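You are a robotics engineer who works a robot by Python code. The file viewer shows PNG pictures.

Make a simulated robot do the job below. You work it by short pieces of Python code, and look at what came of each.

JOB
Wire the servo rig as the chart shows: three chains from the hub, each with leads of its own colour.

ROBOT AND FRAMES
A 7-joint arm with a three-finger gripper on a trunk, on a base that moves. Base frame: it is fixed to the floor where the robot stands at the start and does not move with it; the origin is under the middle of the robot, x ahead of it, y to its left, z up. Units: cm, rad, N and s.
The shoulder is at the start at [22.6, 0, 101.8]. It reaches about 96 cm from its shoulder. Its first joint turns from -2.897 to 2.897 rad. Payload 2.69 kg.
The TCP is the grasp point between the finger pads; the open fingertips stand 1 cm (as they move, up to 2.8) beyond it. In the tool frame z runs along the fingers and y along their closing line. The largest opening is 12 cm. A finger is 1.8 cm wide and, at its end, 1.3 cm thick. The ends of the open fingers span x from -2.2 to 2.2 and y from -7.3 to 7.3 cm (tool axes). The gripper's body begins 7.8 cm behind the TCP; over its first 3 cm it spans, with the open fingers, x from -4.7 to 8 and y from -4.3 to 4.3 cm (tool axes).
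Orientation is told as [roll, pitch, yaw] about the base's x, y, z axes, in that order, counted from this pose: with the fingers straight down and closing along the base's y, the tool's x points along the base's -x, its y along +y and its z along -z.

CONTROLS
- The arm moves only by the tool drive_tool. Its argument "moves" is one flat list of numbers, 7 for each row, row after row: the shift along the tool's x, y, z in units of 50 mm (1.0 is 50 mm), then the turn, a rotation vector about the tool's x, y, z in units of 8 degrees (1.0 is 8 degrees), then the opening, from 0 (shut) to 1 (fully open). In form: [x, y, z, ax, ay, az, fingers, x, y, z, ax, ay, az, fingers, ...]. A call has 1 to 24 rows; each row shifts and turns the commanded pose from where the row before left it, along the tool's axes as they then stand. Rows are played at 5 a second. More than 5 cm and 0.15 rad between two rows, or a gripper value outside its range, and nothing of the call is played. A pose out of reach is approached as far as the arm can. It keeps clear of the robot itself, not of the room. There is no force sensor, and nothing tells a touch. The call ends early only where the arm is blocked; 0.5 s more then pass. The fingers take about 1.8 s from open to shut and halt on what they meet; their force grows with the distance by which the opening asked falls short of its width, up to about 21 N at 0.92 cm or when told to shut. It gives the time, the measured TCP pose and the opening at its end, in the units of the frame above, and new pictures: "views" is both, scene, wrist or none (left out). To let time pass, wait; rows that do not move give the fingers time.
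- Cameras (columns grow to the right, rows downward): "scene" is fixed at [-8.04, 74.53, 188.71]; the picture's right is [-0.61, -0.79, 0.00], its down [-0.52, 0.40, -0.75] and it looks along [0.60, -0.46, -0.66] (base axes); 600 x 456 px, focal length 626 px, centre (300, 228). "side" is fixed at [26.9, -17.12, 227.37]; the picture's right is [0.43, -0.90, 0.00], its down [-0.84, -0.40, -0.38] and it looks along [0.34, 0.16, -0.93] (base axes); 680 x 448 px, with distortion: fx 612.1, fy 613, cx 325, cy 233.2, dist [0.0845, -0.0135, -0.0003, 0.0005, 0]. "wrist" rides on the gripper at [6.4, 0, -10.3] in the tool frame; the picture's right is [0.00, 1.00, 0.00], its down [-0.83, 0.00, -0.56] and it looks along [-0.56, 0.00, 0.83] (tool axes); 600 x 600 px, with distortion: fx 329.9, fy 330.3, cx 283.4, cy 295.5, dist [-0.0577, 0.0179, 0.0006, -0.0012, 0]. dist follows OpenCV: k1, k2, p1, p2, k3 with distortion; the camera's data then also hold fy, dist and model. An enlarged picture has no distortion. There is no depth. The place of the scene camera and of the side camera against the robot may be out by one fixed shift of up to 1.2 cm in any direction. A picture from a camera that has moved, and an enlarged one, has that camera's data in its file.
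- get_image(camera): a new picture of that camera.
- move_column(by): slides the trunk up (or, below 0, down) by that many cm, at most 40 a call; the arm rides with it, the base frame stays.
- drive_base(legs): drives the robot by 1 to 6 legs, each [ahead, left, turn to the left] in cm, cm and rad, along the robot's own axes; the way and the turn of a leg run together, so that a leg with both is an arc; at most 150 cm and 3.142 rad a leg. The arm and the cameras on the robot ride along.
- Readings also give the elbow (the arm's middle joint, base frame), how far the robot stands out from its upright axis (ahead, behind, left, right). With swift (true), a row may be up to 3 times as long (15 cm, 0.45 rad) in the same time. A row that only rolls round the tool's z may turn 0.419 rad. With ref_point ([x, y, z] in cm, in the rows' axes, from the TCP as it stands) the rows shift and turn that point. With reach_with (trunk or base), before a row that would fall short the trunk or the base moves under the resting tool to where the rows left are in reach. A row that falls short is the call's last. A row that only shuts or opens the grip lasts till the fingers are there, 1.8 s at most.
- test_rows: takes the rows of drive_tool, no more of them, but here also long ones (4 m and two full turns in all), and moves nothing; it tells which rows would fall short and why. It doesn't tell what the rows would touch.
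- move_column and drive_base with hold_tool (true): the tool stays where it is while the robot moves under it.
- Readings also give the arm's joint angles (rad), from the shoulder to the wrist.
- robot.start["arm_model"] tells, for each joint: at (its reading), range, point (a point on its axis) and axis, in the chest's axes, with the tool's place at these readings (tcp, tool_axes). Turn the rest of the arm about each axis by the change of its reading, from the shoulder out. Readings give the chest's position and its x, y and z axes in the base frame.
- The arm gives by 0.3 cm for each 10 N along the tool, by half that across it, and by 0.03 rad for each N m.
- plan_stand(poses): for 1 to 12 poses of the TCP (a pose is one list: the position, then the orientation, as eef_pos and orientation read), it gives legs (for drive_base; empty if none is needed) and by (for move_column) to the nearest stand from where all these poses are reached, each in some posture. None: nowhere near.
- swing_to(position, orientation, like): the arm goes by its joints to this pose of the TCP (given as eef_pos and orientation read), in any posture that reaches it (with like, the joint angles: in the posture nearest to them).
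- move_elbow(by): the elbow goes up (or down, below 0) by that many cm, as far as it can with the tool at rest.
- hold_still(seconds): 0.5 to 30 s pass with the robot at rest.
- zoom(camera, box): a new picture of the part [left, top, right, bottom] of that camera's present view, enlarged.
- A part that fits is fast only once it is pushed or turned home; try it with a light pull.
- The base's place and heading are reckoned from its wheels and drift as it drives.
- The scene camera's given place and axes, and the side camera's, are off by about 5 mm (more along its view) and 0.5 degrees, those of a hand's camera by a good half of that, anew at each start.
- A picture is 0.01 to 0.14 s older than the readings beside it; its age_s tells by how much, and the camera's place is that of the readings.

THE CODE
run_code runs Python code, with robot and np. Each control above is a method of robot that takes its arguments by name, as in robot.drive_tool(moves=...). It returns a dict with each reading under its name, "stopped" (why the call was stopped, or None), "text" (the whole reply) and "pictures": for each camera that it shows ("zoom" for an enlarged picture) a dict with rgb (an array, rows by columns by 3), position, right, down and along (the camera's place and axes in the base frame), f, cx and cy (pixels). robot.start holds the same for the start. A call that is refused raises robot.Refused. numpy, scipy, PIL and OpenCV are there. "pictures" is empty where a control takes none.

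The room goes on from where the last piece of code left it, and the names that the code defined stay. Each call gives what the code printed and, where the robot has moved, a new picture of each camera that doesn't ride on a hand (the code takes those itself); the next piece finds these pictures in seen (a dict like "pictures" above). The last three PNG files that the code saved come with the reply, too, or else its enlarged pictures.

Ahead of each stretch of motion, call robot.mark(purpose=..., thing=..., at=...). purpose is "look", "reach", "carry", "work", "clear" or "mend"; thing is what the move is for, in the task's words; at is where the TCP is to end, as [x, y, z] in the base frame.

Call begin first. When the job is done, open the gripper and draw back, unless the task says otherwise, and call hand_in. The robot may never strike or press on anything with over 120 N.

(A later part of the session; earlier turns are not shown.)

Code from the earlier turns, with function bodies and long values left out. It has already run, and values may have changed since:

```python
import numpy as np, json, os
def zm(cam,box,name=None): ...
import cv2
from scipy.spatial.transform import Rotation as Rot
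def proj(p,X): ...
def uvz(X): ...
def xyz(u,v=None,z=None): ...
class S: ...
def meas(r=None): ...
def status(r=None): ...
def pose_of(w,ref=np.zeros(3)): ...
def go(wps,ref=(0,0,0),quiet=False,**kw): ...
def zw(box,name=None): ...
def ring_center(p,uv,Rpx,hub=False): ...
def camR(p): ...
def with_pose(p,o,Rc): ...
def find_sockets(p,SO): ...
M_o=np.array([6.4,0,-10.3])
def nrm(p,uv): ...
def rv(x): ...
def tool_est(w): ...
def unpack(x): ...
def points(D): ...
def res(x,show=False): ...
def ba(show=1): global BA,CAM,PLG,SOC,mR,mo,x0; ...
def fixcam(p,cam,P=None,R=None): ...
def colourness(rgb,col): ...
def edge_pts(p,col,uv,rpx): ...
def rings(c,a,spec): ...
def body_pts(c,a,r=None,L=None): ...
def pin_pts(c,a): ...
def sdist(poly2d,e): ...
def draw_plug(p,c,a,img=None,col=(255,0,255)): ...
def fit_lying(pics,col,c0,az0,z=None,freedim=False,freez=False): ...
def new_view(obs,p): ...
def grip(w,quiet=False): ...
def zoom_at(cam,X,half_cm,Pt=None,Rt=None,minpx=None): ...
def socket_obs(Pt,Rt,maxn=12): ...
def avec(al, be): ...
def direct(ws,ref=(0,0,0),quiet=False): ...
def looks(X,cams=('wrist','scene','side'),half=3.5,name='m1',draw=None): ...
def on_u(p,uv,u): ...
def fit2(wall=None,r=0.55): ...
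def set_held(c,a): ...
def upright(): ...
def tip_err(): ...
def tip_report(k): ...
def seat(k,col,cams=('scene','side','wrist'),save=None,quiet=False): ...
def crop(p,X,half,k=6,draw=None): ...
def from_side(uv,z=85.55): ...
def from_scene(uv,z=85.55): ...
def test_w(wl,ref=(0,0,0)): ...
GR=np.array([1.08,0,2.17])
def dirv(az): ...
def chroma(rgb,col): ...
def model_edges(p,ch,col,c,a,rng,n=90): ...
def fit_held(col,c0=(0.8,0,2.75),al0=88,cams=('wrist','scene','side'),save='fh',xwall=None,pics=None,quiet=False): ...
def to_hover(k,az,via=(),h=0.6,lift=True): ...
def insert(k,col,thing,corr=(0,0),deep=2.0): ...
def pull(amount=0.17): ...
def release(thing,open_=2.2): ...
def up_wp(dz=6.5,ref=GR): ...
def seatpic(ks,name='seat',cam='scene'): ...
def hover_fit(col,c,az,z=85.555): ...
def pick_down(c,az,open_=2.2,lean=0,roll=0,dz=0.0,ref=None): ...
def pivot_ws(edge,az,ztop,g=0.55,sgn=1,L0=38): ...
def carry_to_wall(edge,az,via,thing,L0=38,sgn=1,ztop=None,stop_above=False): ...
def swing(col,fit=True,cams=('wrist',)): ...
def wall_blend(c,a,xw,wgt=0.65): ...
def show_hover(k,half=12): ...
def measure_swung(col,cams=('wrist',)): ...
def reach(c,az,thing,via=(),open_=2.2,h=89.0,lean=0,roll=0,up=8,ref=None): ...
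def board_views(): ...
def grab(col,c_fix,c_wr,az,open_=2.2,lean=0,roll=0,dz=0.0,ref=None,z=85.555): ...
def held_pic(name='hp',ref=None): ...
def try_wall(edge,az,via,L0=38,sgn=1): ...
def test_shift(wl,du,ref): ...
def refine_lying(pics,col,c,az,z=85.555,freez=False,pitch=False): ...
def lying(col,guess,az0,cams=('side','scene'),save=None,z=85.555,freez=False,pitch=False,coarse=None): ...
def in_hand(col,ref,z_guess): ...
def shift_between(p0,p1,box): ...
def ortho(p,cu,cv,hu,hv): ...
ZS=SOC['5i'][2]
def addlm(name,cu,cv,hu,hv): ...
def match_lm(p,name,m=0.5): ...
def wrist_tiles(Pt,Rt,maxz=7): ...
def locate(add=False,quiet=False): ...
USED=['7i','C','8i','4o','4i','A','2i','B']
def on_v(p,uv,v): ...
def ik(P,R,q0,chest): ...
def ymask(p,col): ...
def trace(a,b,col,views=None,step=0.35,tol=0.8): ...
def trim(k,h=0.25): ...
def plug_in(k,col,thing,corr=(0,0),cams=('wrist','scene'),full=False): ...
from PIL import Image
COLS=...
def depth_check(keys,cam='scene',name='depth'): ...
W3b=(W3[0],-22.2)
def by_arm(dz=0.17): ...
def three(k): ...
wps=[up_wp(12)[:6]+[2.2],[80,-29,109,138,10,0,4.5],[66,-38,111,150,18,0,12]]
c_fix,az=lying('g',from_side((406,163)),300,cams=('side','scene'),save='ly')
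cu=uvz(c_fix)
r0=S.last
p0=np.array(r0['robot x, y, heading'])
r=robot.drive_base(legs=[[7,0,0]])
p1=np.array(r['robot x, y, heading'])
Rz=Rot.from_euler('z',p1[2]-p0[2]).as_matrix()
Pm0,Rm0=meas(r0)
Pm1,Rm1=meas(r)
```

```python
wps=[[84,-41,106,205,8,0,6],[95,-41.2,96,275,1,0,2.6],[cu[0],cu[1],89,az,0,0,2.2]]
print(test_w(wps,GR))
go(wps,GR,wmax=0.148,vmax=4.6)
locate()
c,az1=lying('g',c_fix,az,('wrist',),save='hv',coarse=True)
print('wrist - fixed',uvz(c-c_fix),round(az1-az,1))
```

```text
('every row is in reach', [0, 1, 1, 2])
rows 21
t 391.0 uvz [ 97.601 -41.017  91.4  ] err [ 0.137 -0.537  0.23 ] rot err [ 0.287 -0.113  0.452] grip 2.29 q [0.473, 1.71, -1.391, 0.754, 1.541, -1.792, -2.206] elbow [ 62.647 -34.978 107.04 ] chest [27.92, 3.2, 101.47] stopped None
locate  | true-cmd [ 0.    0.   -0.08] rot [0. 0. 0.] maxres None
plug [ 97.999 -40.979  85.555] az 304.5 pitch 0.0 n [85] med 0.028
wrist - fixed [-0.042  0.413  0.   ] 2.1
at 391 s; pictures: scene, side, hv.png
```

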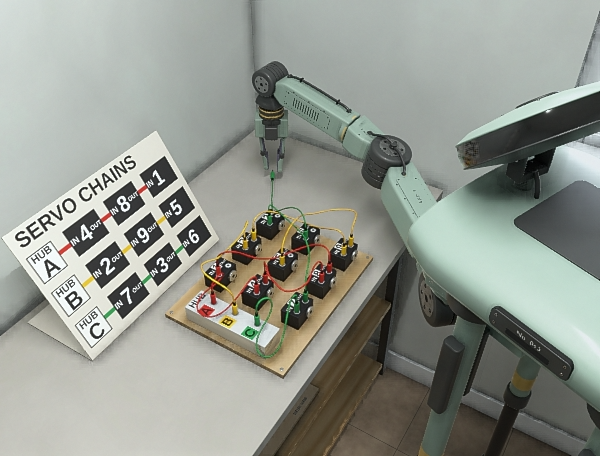

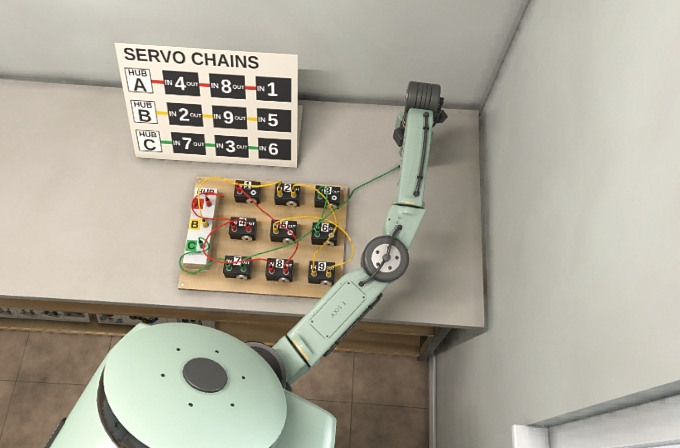

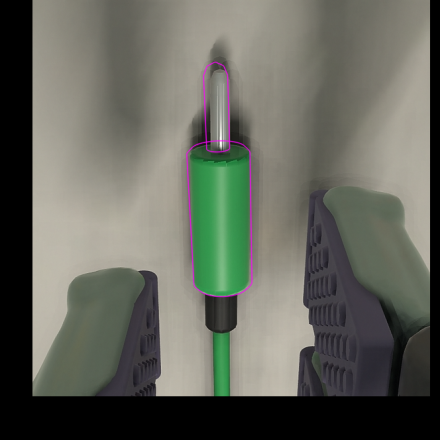

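```python
by_arm(0.05)
c,az1=lying('g',c_fix,az,('wrist',),save='hv')
print('with arm readings: wrist - fixed',uvz(c-c_fix),round(az1-az,1))
rw=robot.get_image(camera='wrist')['pictures']['wrist']
print('cam z - cmd',uvz(rw['position']-(S.P+S.R@M_o)))
for dz in (-0.1,0.05,0.2):
    by_arm(dz);c_,a_=lying('g',c_fix,az,('wrist',));print(dz,uvz(c_-c_fix),S.fitq)
```

```text
plug [ 98.027 -41.386  85.555] az 302.4 pitch 0.0 n [85] med 0.012
with arm readings: wrist - fixed [-0.015  0.006  0.   ] 0.0
cam z - cmd [ 0.18  -0.708  0.29 ]
plug [ 98.047 -41.438  85.555] az 302.5 pitch 0.0 n [85] med 0.011
-0.1 [ 0.006 -0.046  0.   ] (85, np.float64(0.010839199581812526))
plug [ 98.028 -41.387  85.555] az 302.3 pitch 0.0 n [85] med 0.012
0.05 [-0.014  0.005  0.   ] (85, np.float64(0.01175214277064692))
plug [ 98.005 -41.335  85.555] az 302.3 pitch 0.0 n [85] med 0.011
0.2 [-0.037  0.057  0.   ] (85, np.float64(0.011436539786896122))
at 391 s; pictures: hv.png
```

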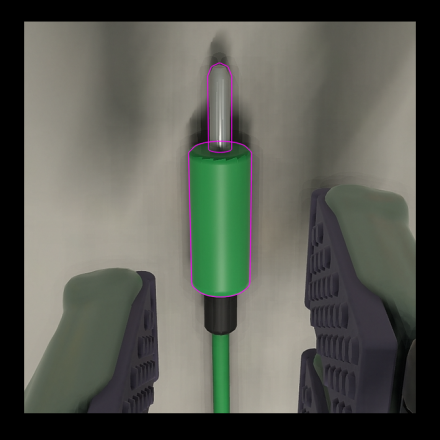

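```python
S.P=S.P+xyz(0.08,-0.38,0.15);S.par[:3]=uvz(S.P)
by_arm(0.05)
grab('g',c_fix,c,302.4)
via=[(95.5,-38,94,285,10),(92,-30,98.5,235,28),(90.8,-23.5,97.5,190,37)]
print(try_wall(W3b,180,via))
```

```text
plug - grip point [-0.137 -0.016 -0.425] az 302.2 ez 0.1
t 392.7 uvz [ 97.467 -40.473  87.76 ] err [ 0.153 -0.068  0.164] rot err [0.286 0.001 0.365] grip 1.11 q [0.51, 1.66, -1.421, 0.845, 1.541, -1.738, -2.154] elbow [ 61.789 -36.148 105.33 ] chest [27.83, 3.13, 101.56] stopped None
(20, 'every row is in reach')
at 393 s; pictures: scene, side, hv.png, hp.png
```

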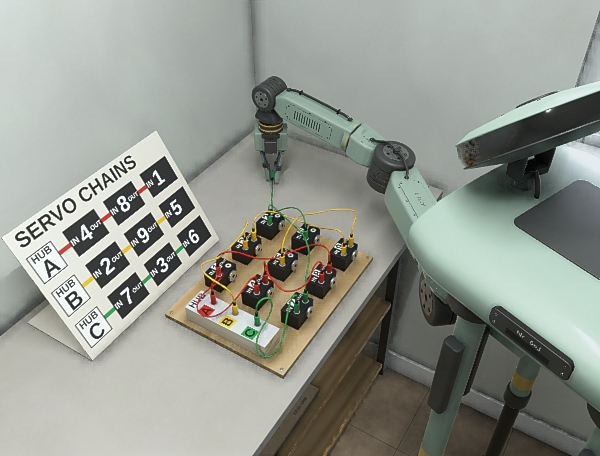

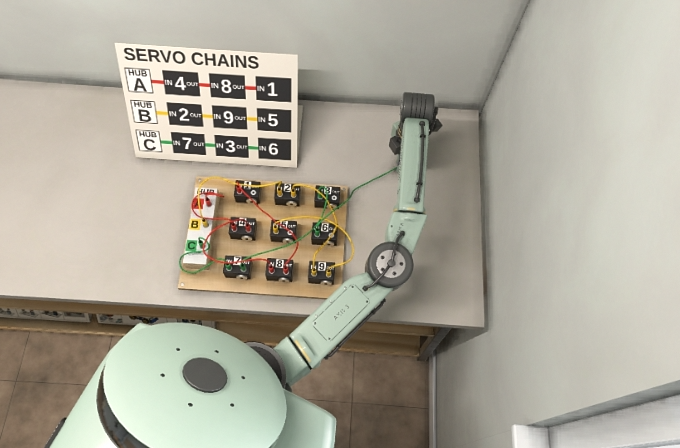

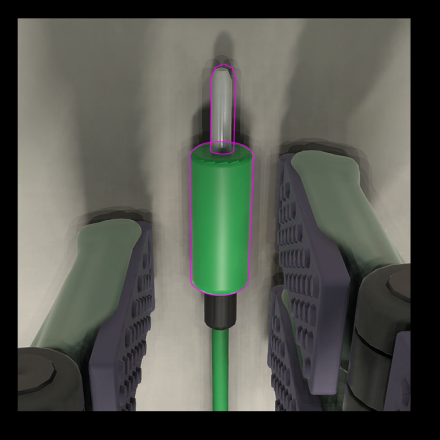

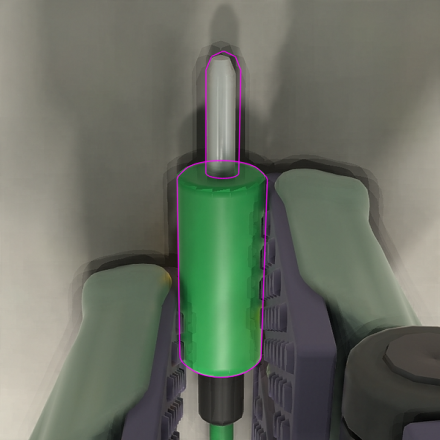

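```python
via=[(92,-38.5,95.5,280,12),(86.5,-31,102,225,30),(89.5,-23.5,99.5,188,38)]
print(try_wall(W3b,180,via))
carry_to_wall(W3b,180,via,'green lead, second plug to servo 3 OUT',stop_above=True)
by_arm(0.07)
def dr(p,im):
    for dv in (-2,0,2.5): cv2.drawMarker(im,tuple(np.round(proj(p,xyz(W3b[0],W3b[1]+dv,ZS-0.08))).astype(int)),(255,0,255),cv2.MARKER_CROSS,9)
    return im
o=looks(xyz(86,-21,95),half=16,draw=dr)
```

```text
(20, 'every row is in reach')
rows 19
t 397.0 uvz [ 90.075 -22.262  96.54 ] err [ 0.113 -0.062  0.126] rot err [ 0.268 -0.389  0.559] grip 1.13 q [1.018, 1.904, -1.391, 2.072, 1.461, -1.075, 0.852] elbow [ 45.998 -43.378 113.85 ] chest [28.06, 3.23, 101.58] stopped None
locate O3 | true-cmd [0.114 0.012 0.172] rot [-0.002 -0.015 -0.004] maxres 0.0
at 397 s; pictures: scene, side, m1.png
```

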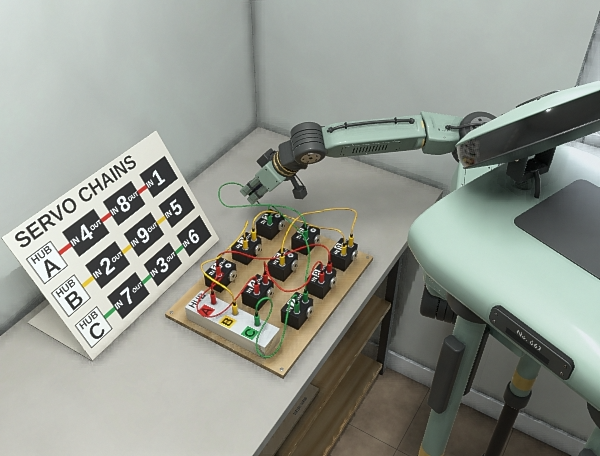

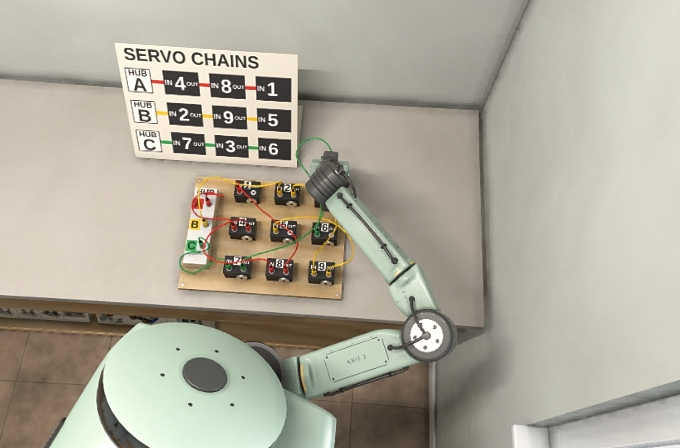

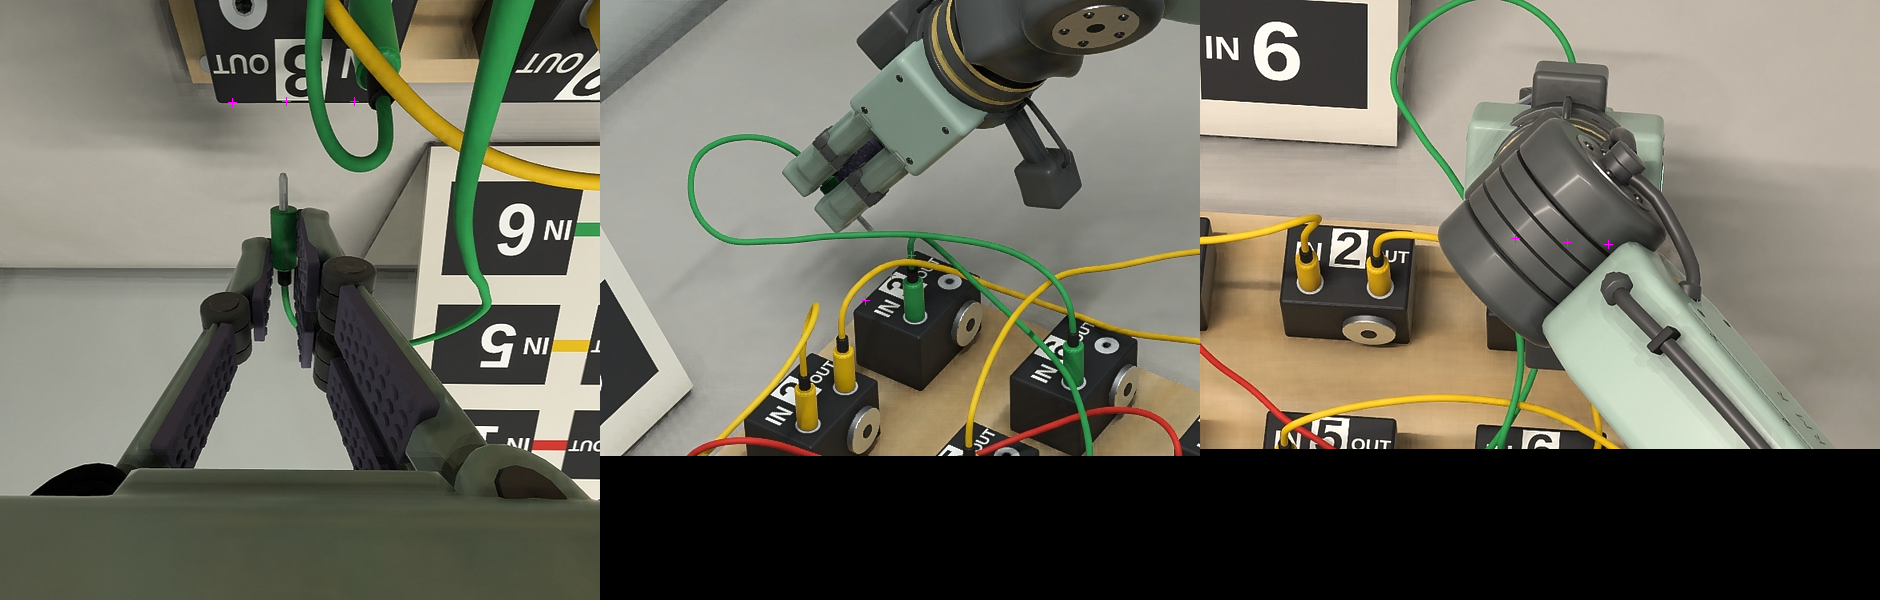

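```python
swing('g',fit=False);measure_swung('g')
c,a=fit_held('g',S.c,87,cams=('wrist','side'))
o=looks(xyz(85,-21,94),half=11)
```

```text
t 399.8 uvz [ 89.11  -22.265  94.65 ] err [ 0.335 -0.108  0.131] rot err [-0.514 -0.403  0.366] grip 1.13 q [0.672, 1.913, -1.484, 1.552, 1.916, -1.649, 0.548] elbow [ 56.55  -38.096 114.14 ] chest [27.89, 3.23, 101.56] stopped None
locate 3o d3 O3 | true-cmd [ 0.44  -0.033  0.128] rot [-0.031 -0.035  0.138] maxres 0.009
pin by wall [ 1.289 -0.016  5.046]
held c [ 0.794 -0.008  2.718] alpha,beta [79.6  0.7] tip [1.279 0.027 5.373] n [76] med 0.017
mono x 1.219 wall x 1.309 -> c [ 0.831 -0.009  2.625] tip [1.316 0.027 5.281]
held c [ 0.795 -0.009  2.707] alpha,beta [79.6  0.7] tip [1.285 0.025 5.362] n [77, 20] med 0.02
at 400 s; pictures: scene, side, fh.png, m1.png
```

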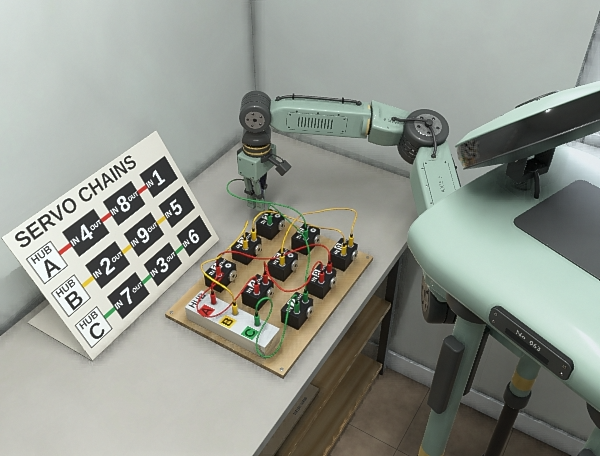

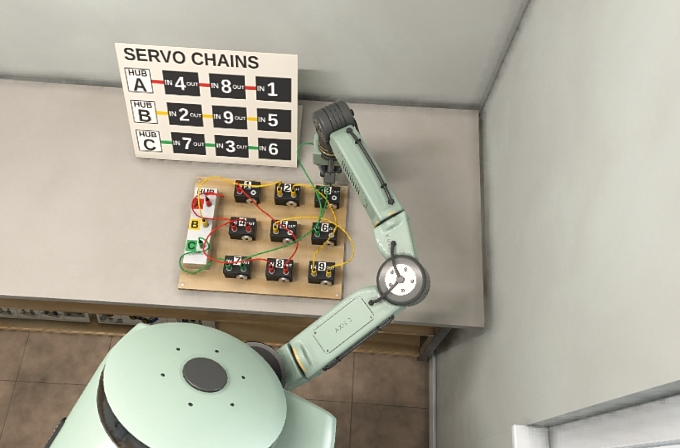

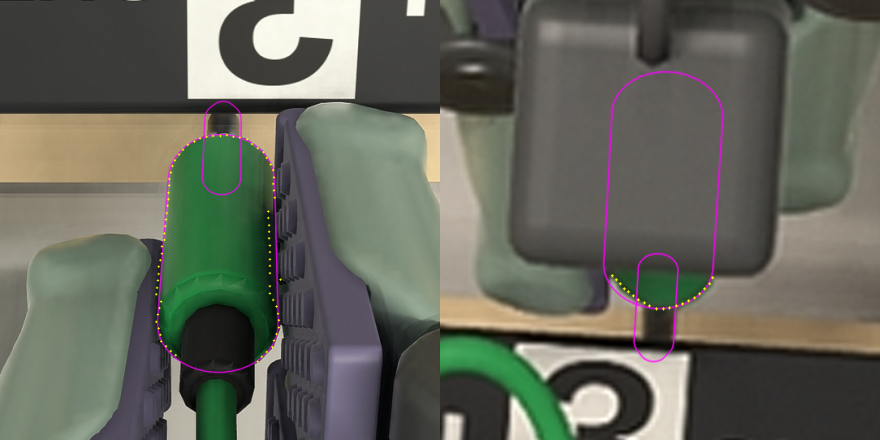

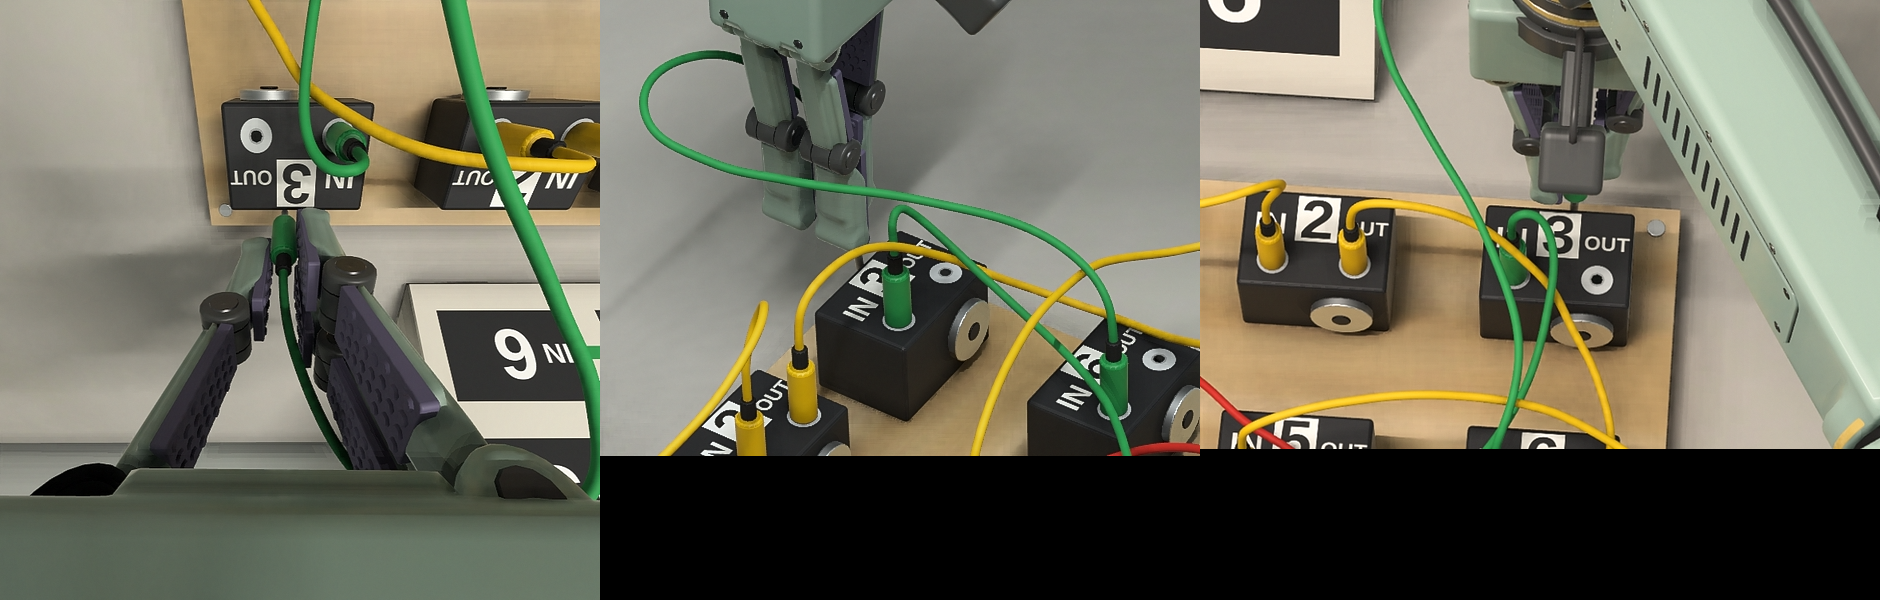

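```python
set_held(0.5*(S.c+c),a)
robot.mark(purpose='mend',thing='green lead, second plug back to servo 3 OUT',at=list(SOC['3o']+[0,0,6]))
lean,roll=upright();s=uvz(SOC['3o'])-[0.15,-0.05,0.1]
t=uvz(S.P+S.R@S.tip)
go([[t[0]+0.25,t[1],ZS+0.7,S.par[3],S.par[4],S.par[5],0],[86.4,-23.3,ZS+1.1,185,lean,roll,0],[s[0],s[1],s[2]+0.55,188,lean,roll,0]],S.tip)
locate();tip_report('3o');nobs=S.nobs
by_arm(0.07);tip_report('3o');three('3o')
o=looks(xyz(85,-21,95),half=12,name='m2')
```

```text
rows 5
t 401.1 uvz [ 84.944 -23.148  96.16 ] err [0.256 0.084 0.041] rot err [ 0.22  -0.407  0.825] grip 1.13 q [0.89, 1.857, -1.319, 1.845, 1.813, -1.567, 0.515] elbow [ 50.336 -42.241 112.43 ] chest [27.85, 3.22, 101.56] stopped None
locate  | true-cmd [ 0.    0.   -0.08] rot [0. 0. 0.] maxres None
tip - socket [-0.15  0.05  0.37] axis [-0.001 -0.001 -1.   ]
tip - socket [0.105 0.118 0.559] axis [ 0.007 -0.001 -1.   ]
at 401 s; pictures: scene, side, m1.png, m2.png
```

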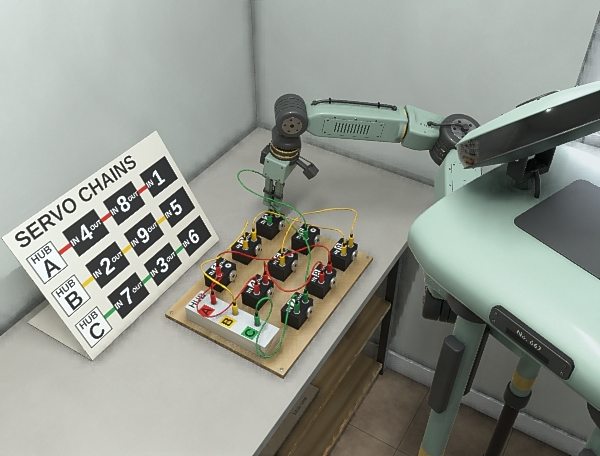

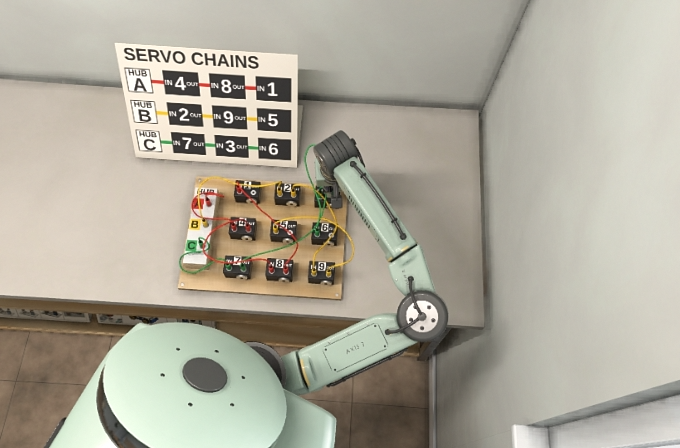

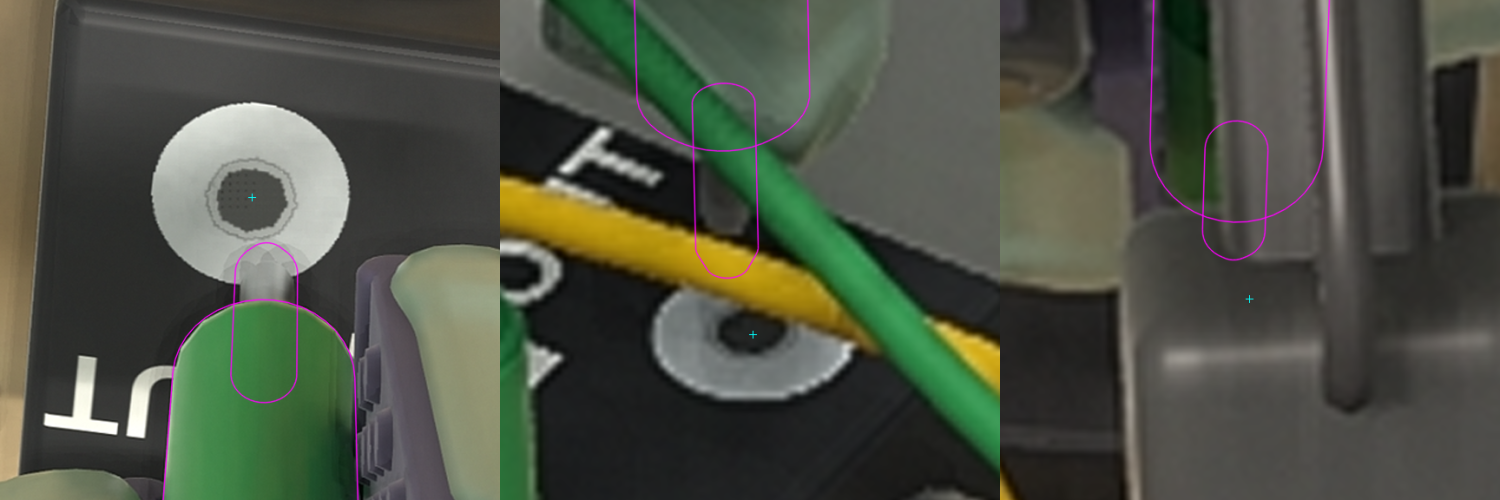

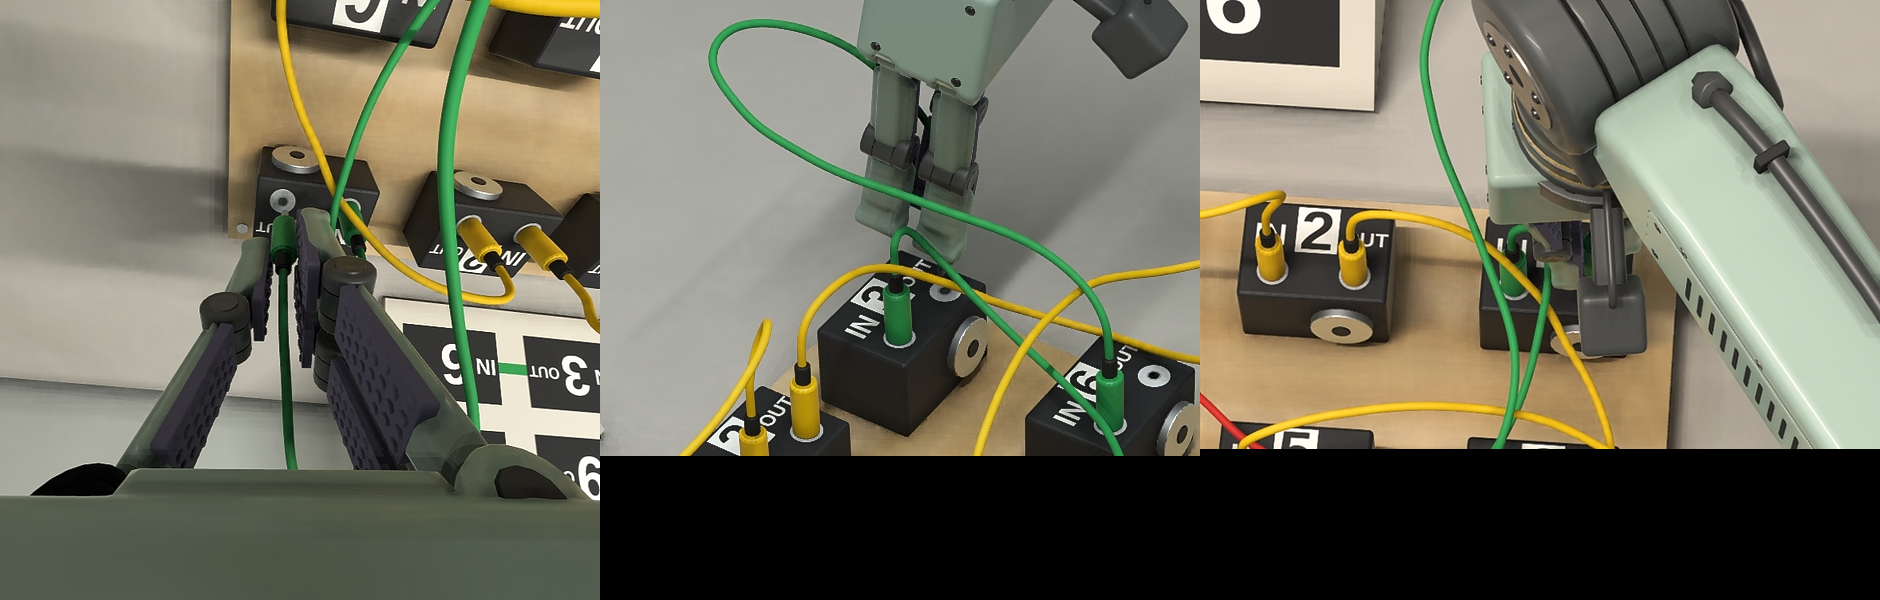

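```python
lean,roll=upright();t=uvz(S.P+S.R@S.tip);e=uvz(S.Pt+S.Rt@S.tip-SOC['3o'])
s=t-[0.8*e[0],0.8*e[1],e[2]]
direct([[s[0],s[1],s[2]+0.22,188,lean,roll,0]],S.tip)
by_arm(0.07);tip_report('3o');three('3o')
X=SOC['3o']+[0,0,0.6];p=fixcam(zoom_at('scene',X,2,S.Pt,S.Rt),'scene',S.Pt,S.Rt)
im=crop(p,X,1.3,7,lambda q,im:im);Image.fromarray((255*(im/255.)**0.55).astype(np.uint8)).save('m2.png')
```

```text
t 401.9 uvz [ 84.912 -23.371  95.84 ] err [ 0.271 -0.038  0.063] rot err [ 0.179 -0.674  0.857] grip 1.13 q [0.892, 1.852, -1.323, 1.848, 1.808, -1.564, 0.515] elbow [ 50.335 -42.133 112.39 ] chest [27.85, 3.22, 101.56] stopped None
tip - socket [ 0.06  -0.091  0.24 ] axis [ 0.005  0.001 -1.   ]
at 402 s; pictures: scene, side, m1.png, m2.png
```

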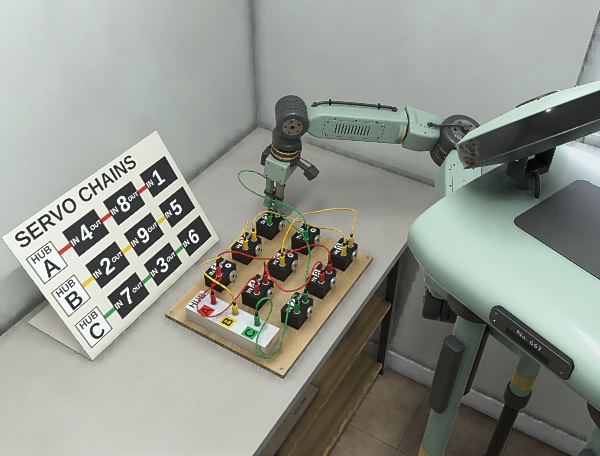

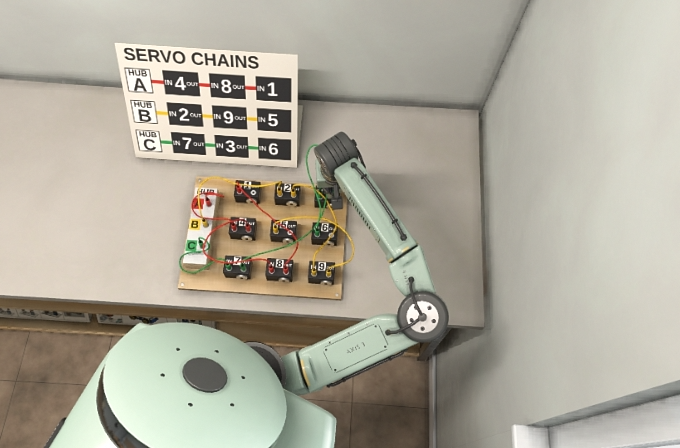

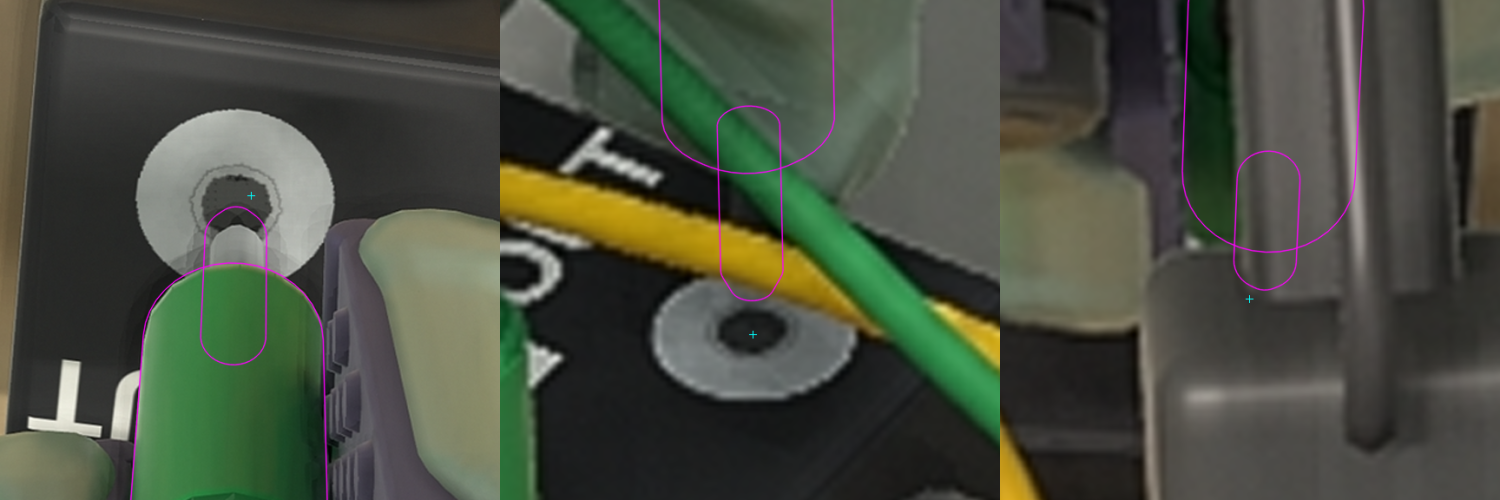

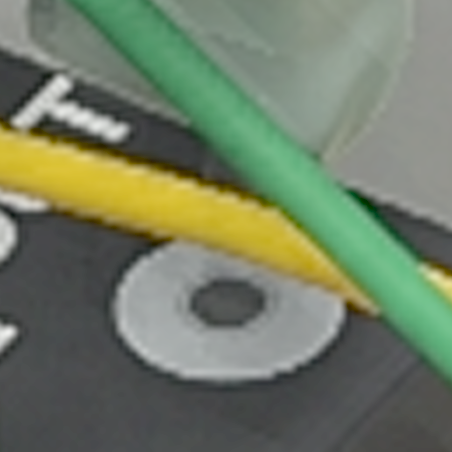

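```python
robot.mark(purpose='mend',thing='green lead, second plug: press it home in servo 3 OUT',at=list(SOC['3o']+[0,0,4]))
direct([[s[0],s[1],s[2]+h,188,lean,roll,0] for h in (-0.1,-0.5,-1.0,-1.6,-2.1)],S.tip)
by_arm(0.07);tip_report('3o')
depth_check(['3o','3i','6i'])
three('3o')
```

```text
t 403.4 uvz [ 84.844 -23.409  94.06 ] err [ 0.202 -0.076  0.603] rot err [ 0.399 -0.903  0.805] grip 1.13 q [0.894, 1.824, -1.349, 1.871, 1.772, -1.545, 0.525] elbow [ 50.186 -42.687 111.36 ] chest [27.81, 3.21, 101.57] stopped None
tip - socket [ 0.016 -0.147 -1.541] axis [ 0.009 -0.002 -1.   ]
{'3o': (np.float64(0.365), 40), '3i': (np.float64(0.14), 41), '6i': (np.float64(0.185), 42)}
at 403 s; pictures: scene, side, depth.png, m1.png
```

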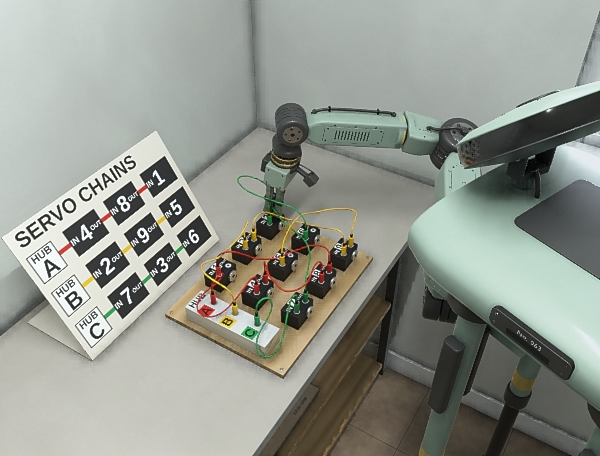

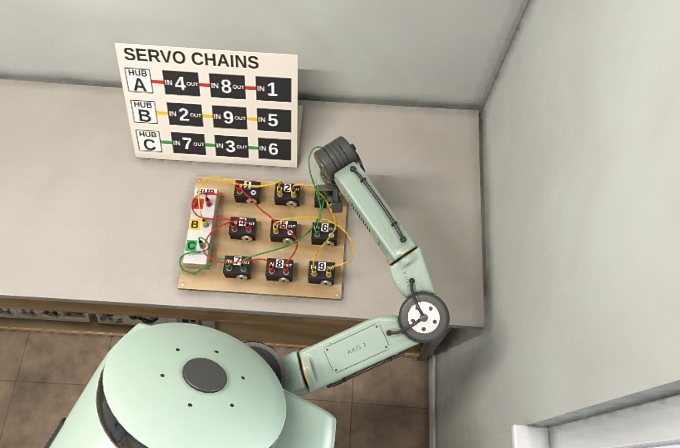

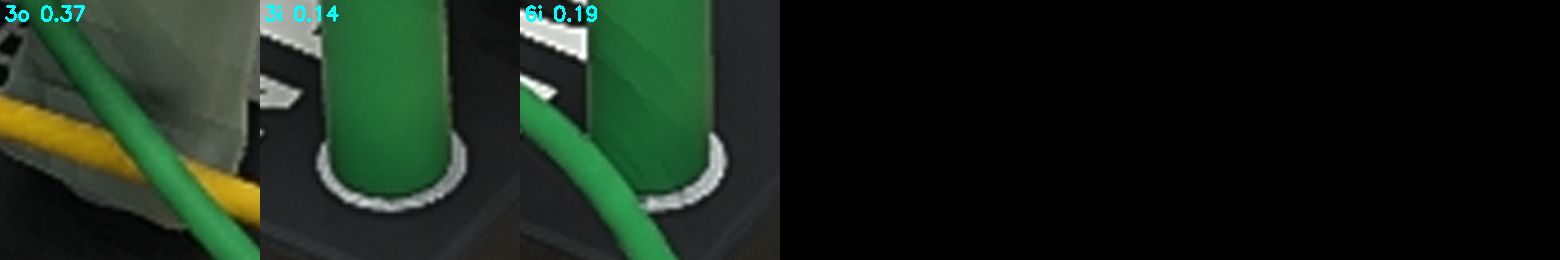

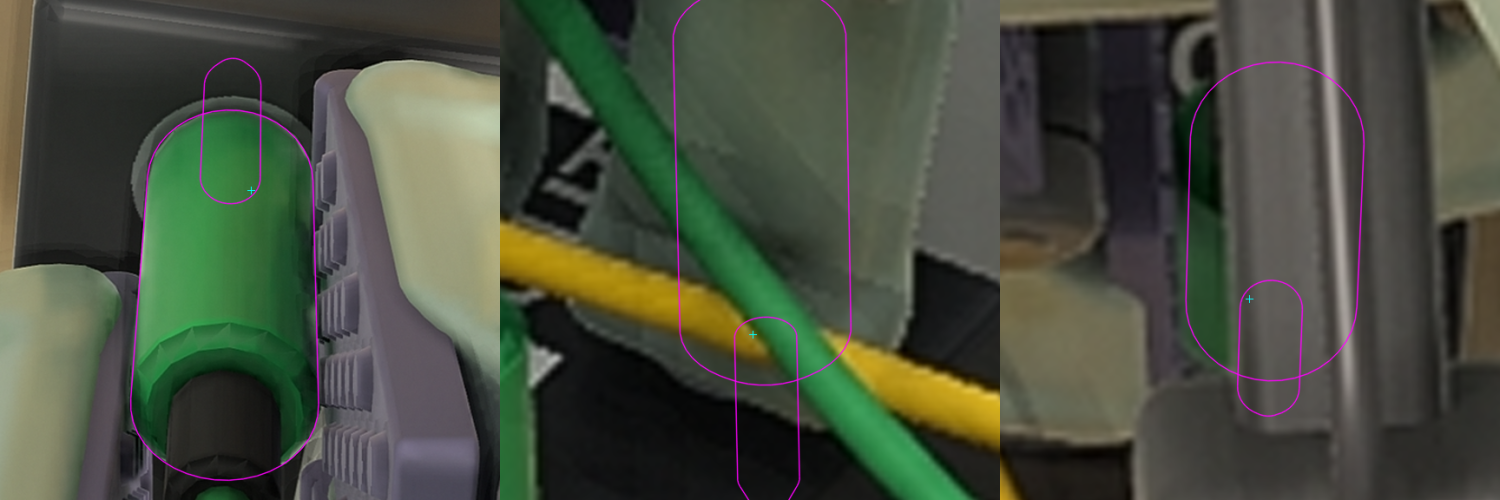

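```python
pa=zm('wrist',[233,180,333,280])
direct([[s[0],s[1],s[2]+h,188,lean,roll,0] for h in (-1.56,-1.33)],S.tip)
pb=zm('wrist',[233,180,333,280])
Image.fromarray(np.concatenate([(255*(p['rgb']/255.)**0.7).astype(np.uint8) for p in (pa,pb)],1)).save('cmp.png')
by_arm(0.07)
o=looks(xyz(85,-21,96),half=12,name='m2')
```

```text
t 403.9 uvz [ 84.863 -23.417  94.05 ] err [ 0.221 -0.083 -0.177] rot err [ 0.245 -0.559  0.913] grip 1.13 q [0.892, 1.824, -1.347, 1.868, 1.777, -1.55, 0.525] elbow [ 50.186 -42.687 111.36 ] chest [27.89, 3.22, 101.52] stopped None
at 404 s; pictures: scene, side, cmp.png, m2.png
```

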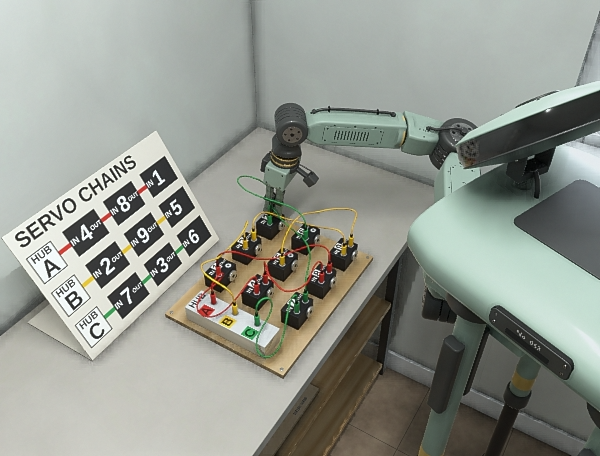

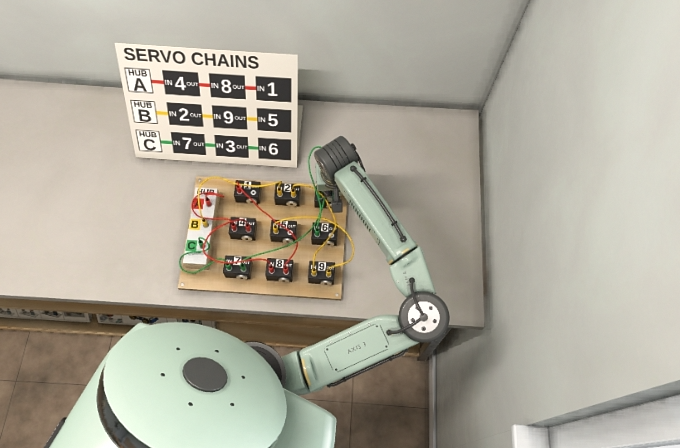

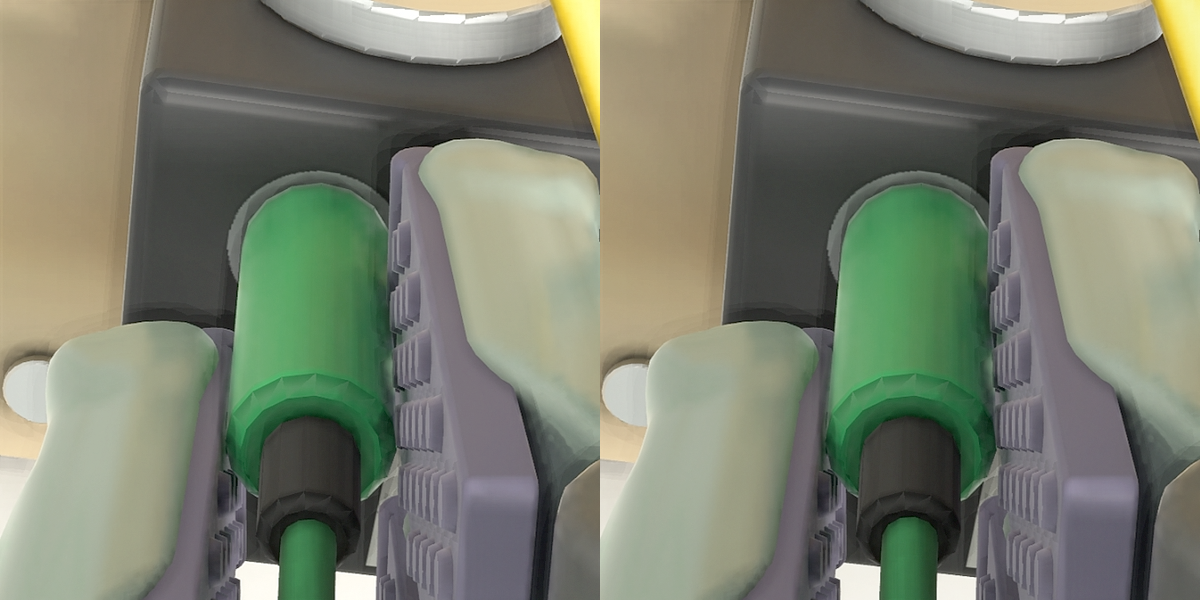

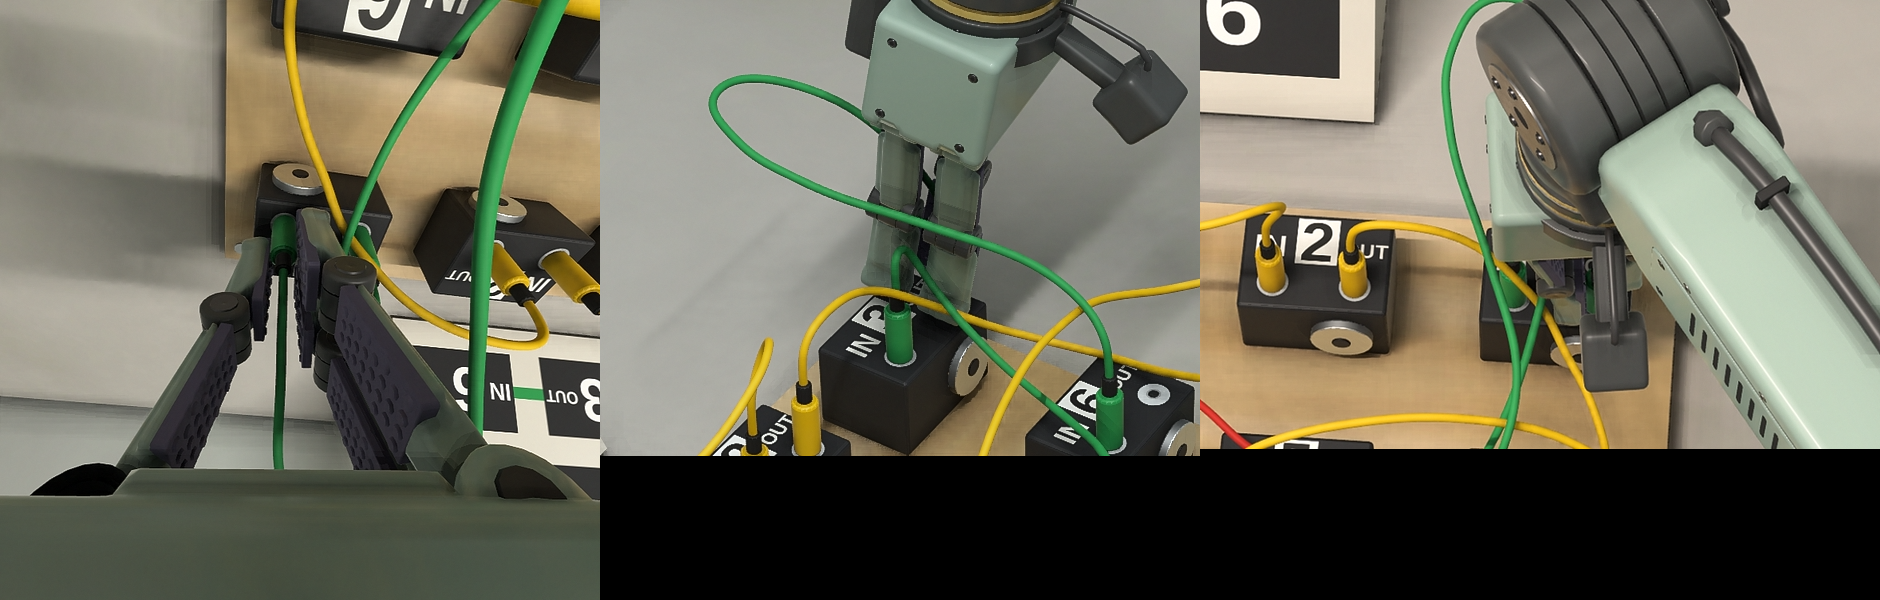

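```python
USED.append('3o')
t=uvz(S.P+S.R@GR);dv=dirv(188)
wps=[[t[0],t[1],t[2]+4.3,188,lean,0,2.0],[t[0]+1.5*dv[0],t[1]+1.5*dv[1]-0.2,t[2]+7,188,lean,0,2.6],[t[0]+5.2*dv[0],t[1]+5.2*dv[1]-0.5,t[2]+10,188,lean,0,3.2]]
print(test_w(wps,GR))
robot.mark(purpose='clear',thing='green lead, second plug in servo 3 OUT',at=list(pose_of(np.array(wps[-1],float),GR)[0]))
grip(2.0,True)
go(wps,GR,vmax=3.0)
by_arm(0.07)
o=looks(xyz(84,-22,98),half=14,name='m2')
depth_check(['3o','3i','6i'])
```

```text
('every row is in reach', [0, 1, 2])
rows 7
t 406.3 uvz [ 79.51  -24.657 104.36 ] err [ 0.014 -0.073  0.132] rot err [ 0.126 -0.913  0.679] grip 3.19 q [1.012, 1.918, -1.122, 1.859, 1.96, -1.702, 0.483] elbow [ 46.005 -42.609 114.99 ] chest [27.85, 3.18, 101.73] stopped None
{'3o': (np.float64(0.18), 40), '3i': (np.float64(0.145), 41), '6i': (np.float64(0.175), 42)}
at 406 s; pictures: scene, side, m2.png, depth.png
```

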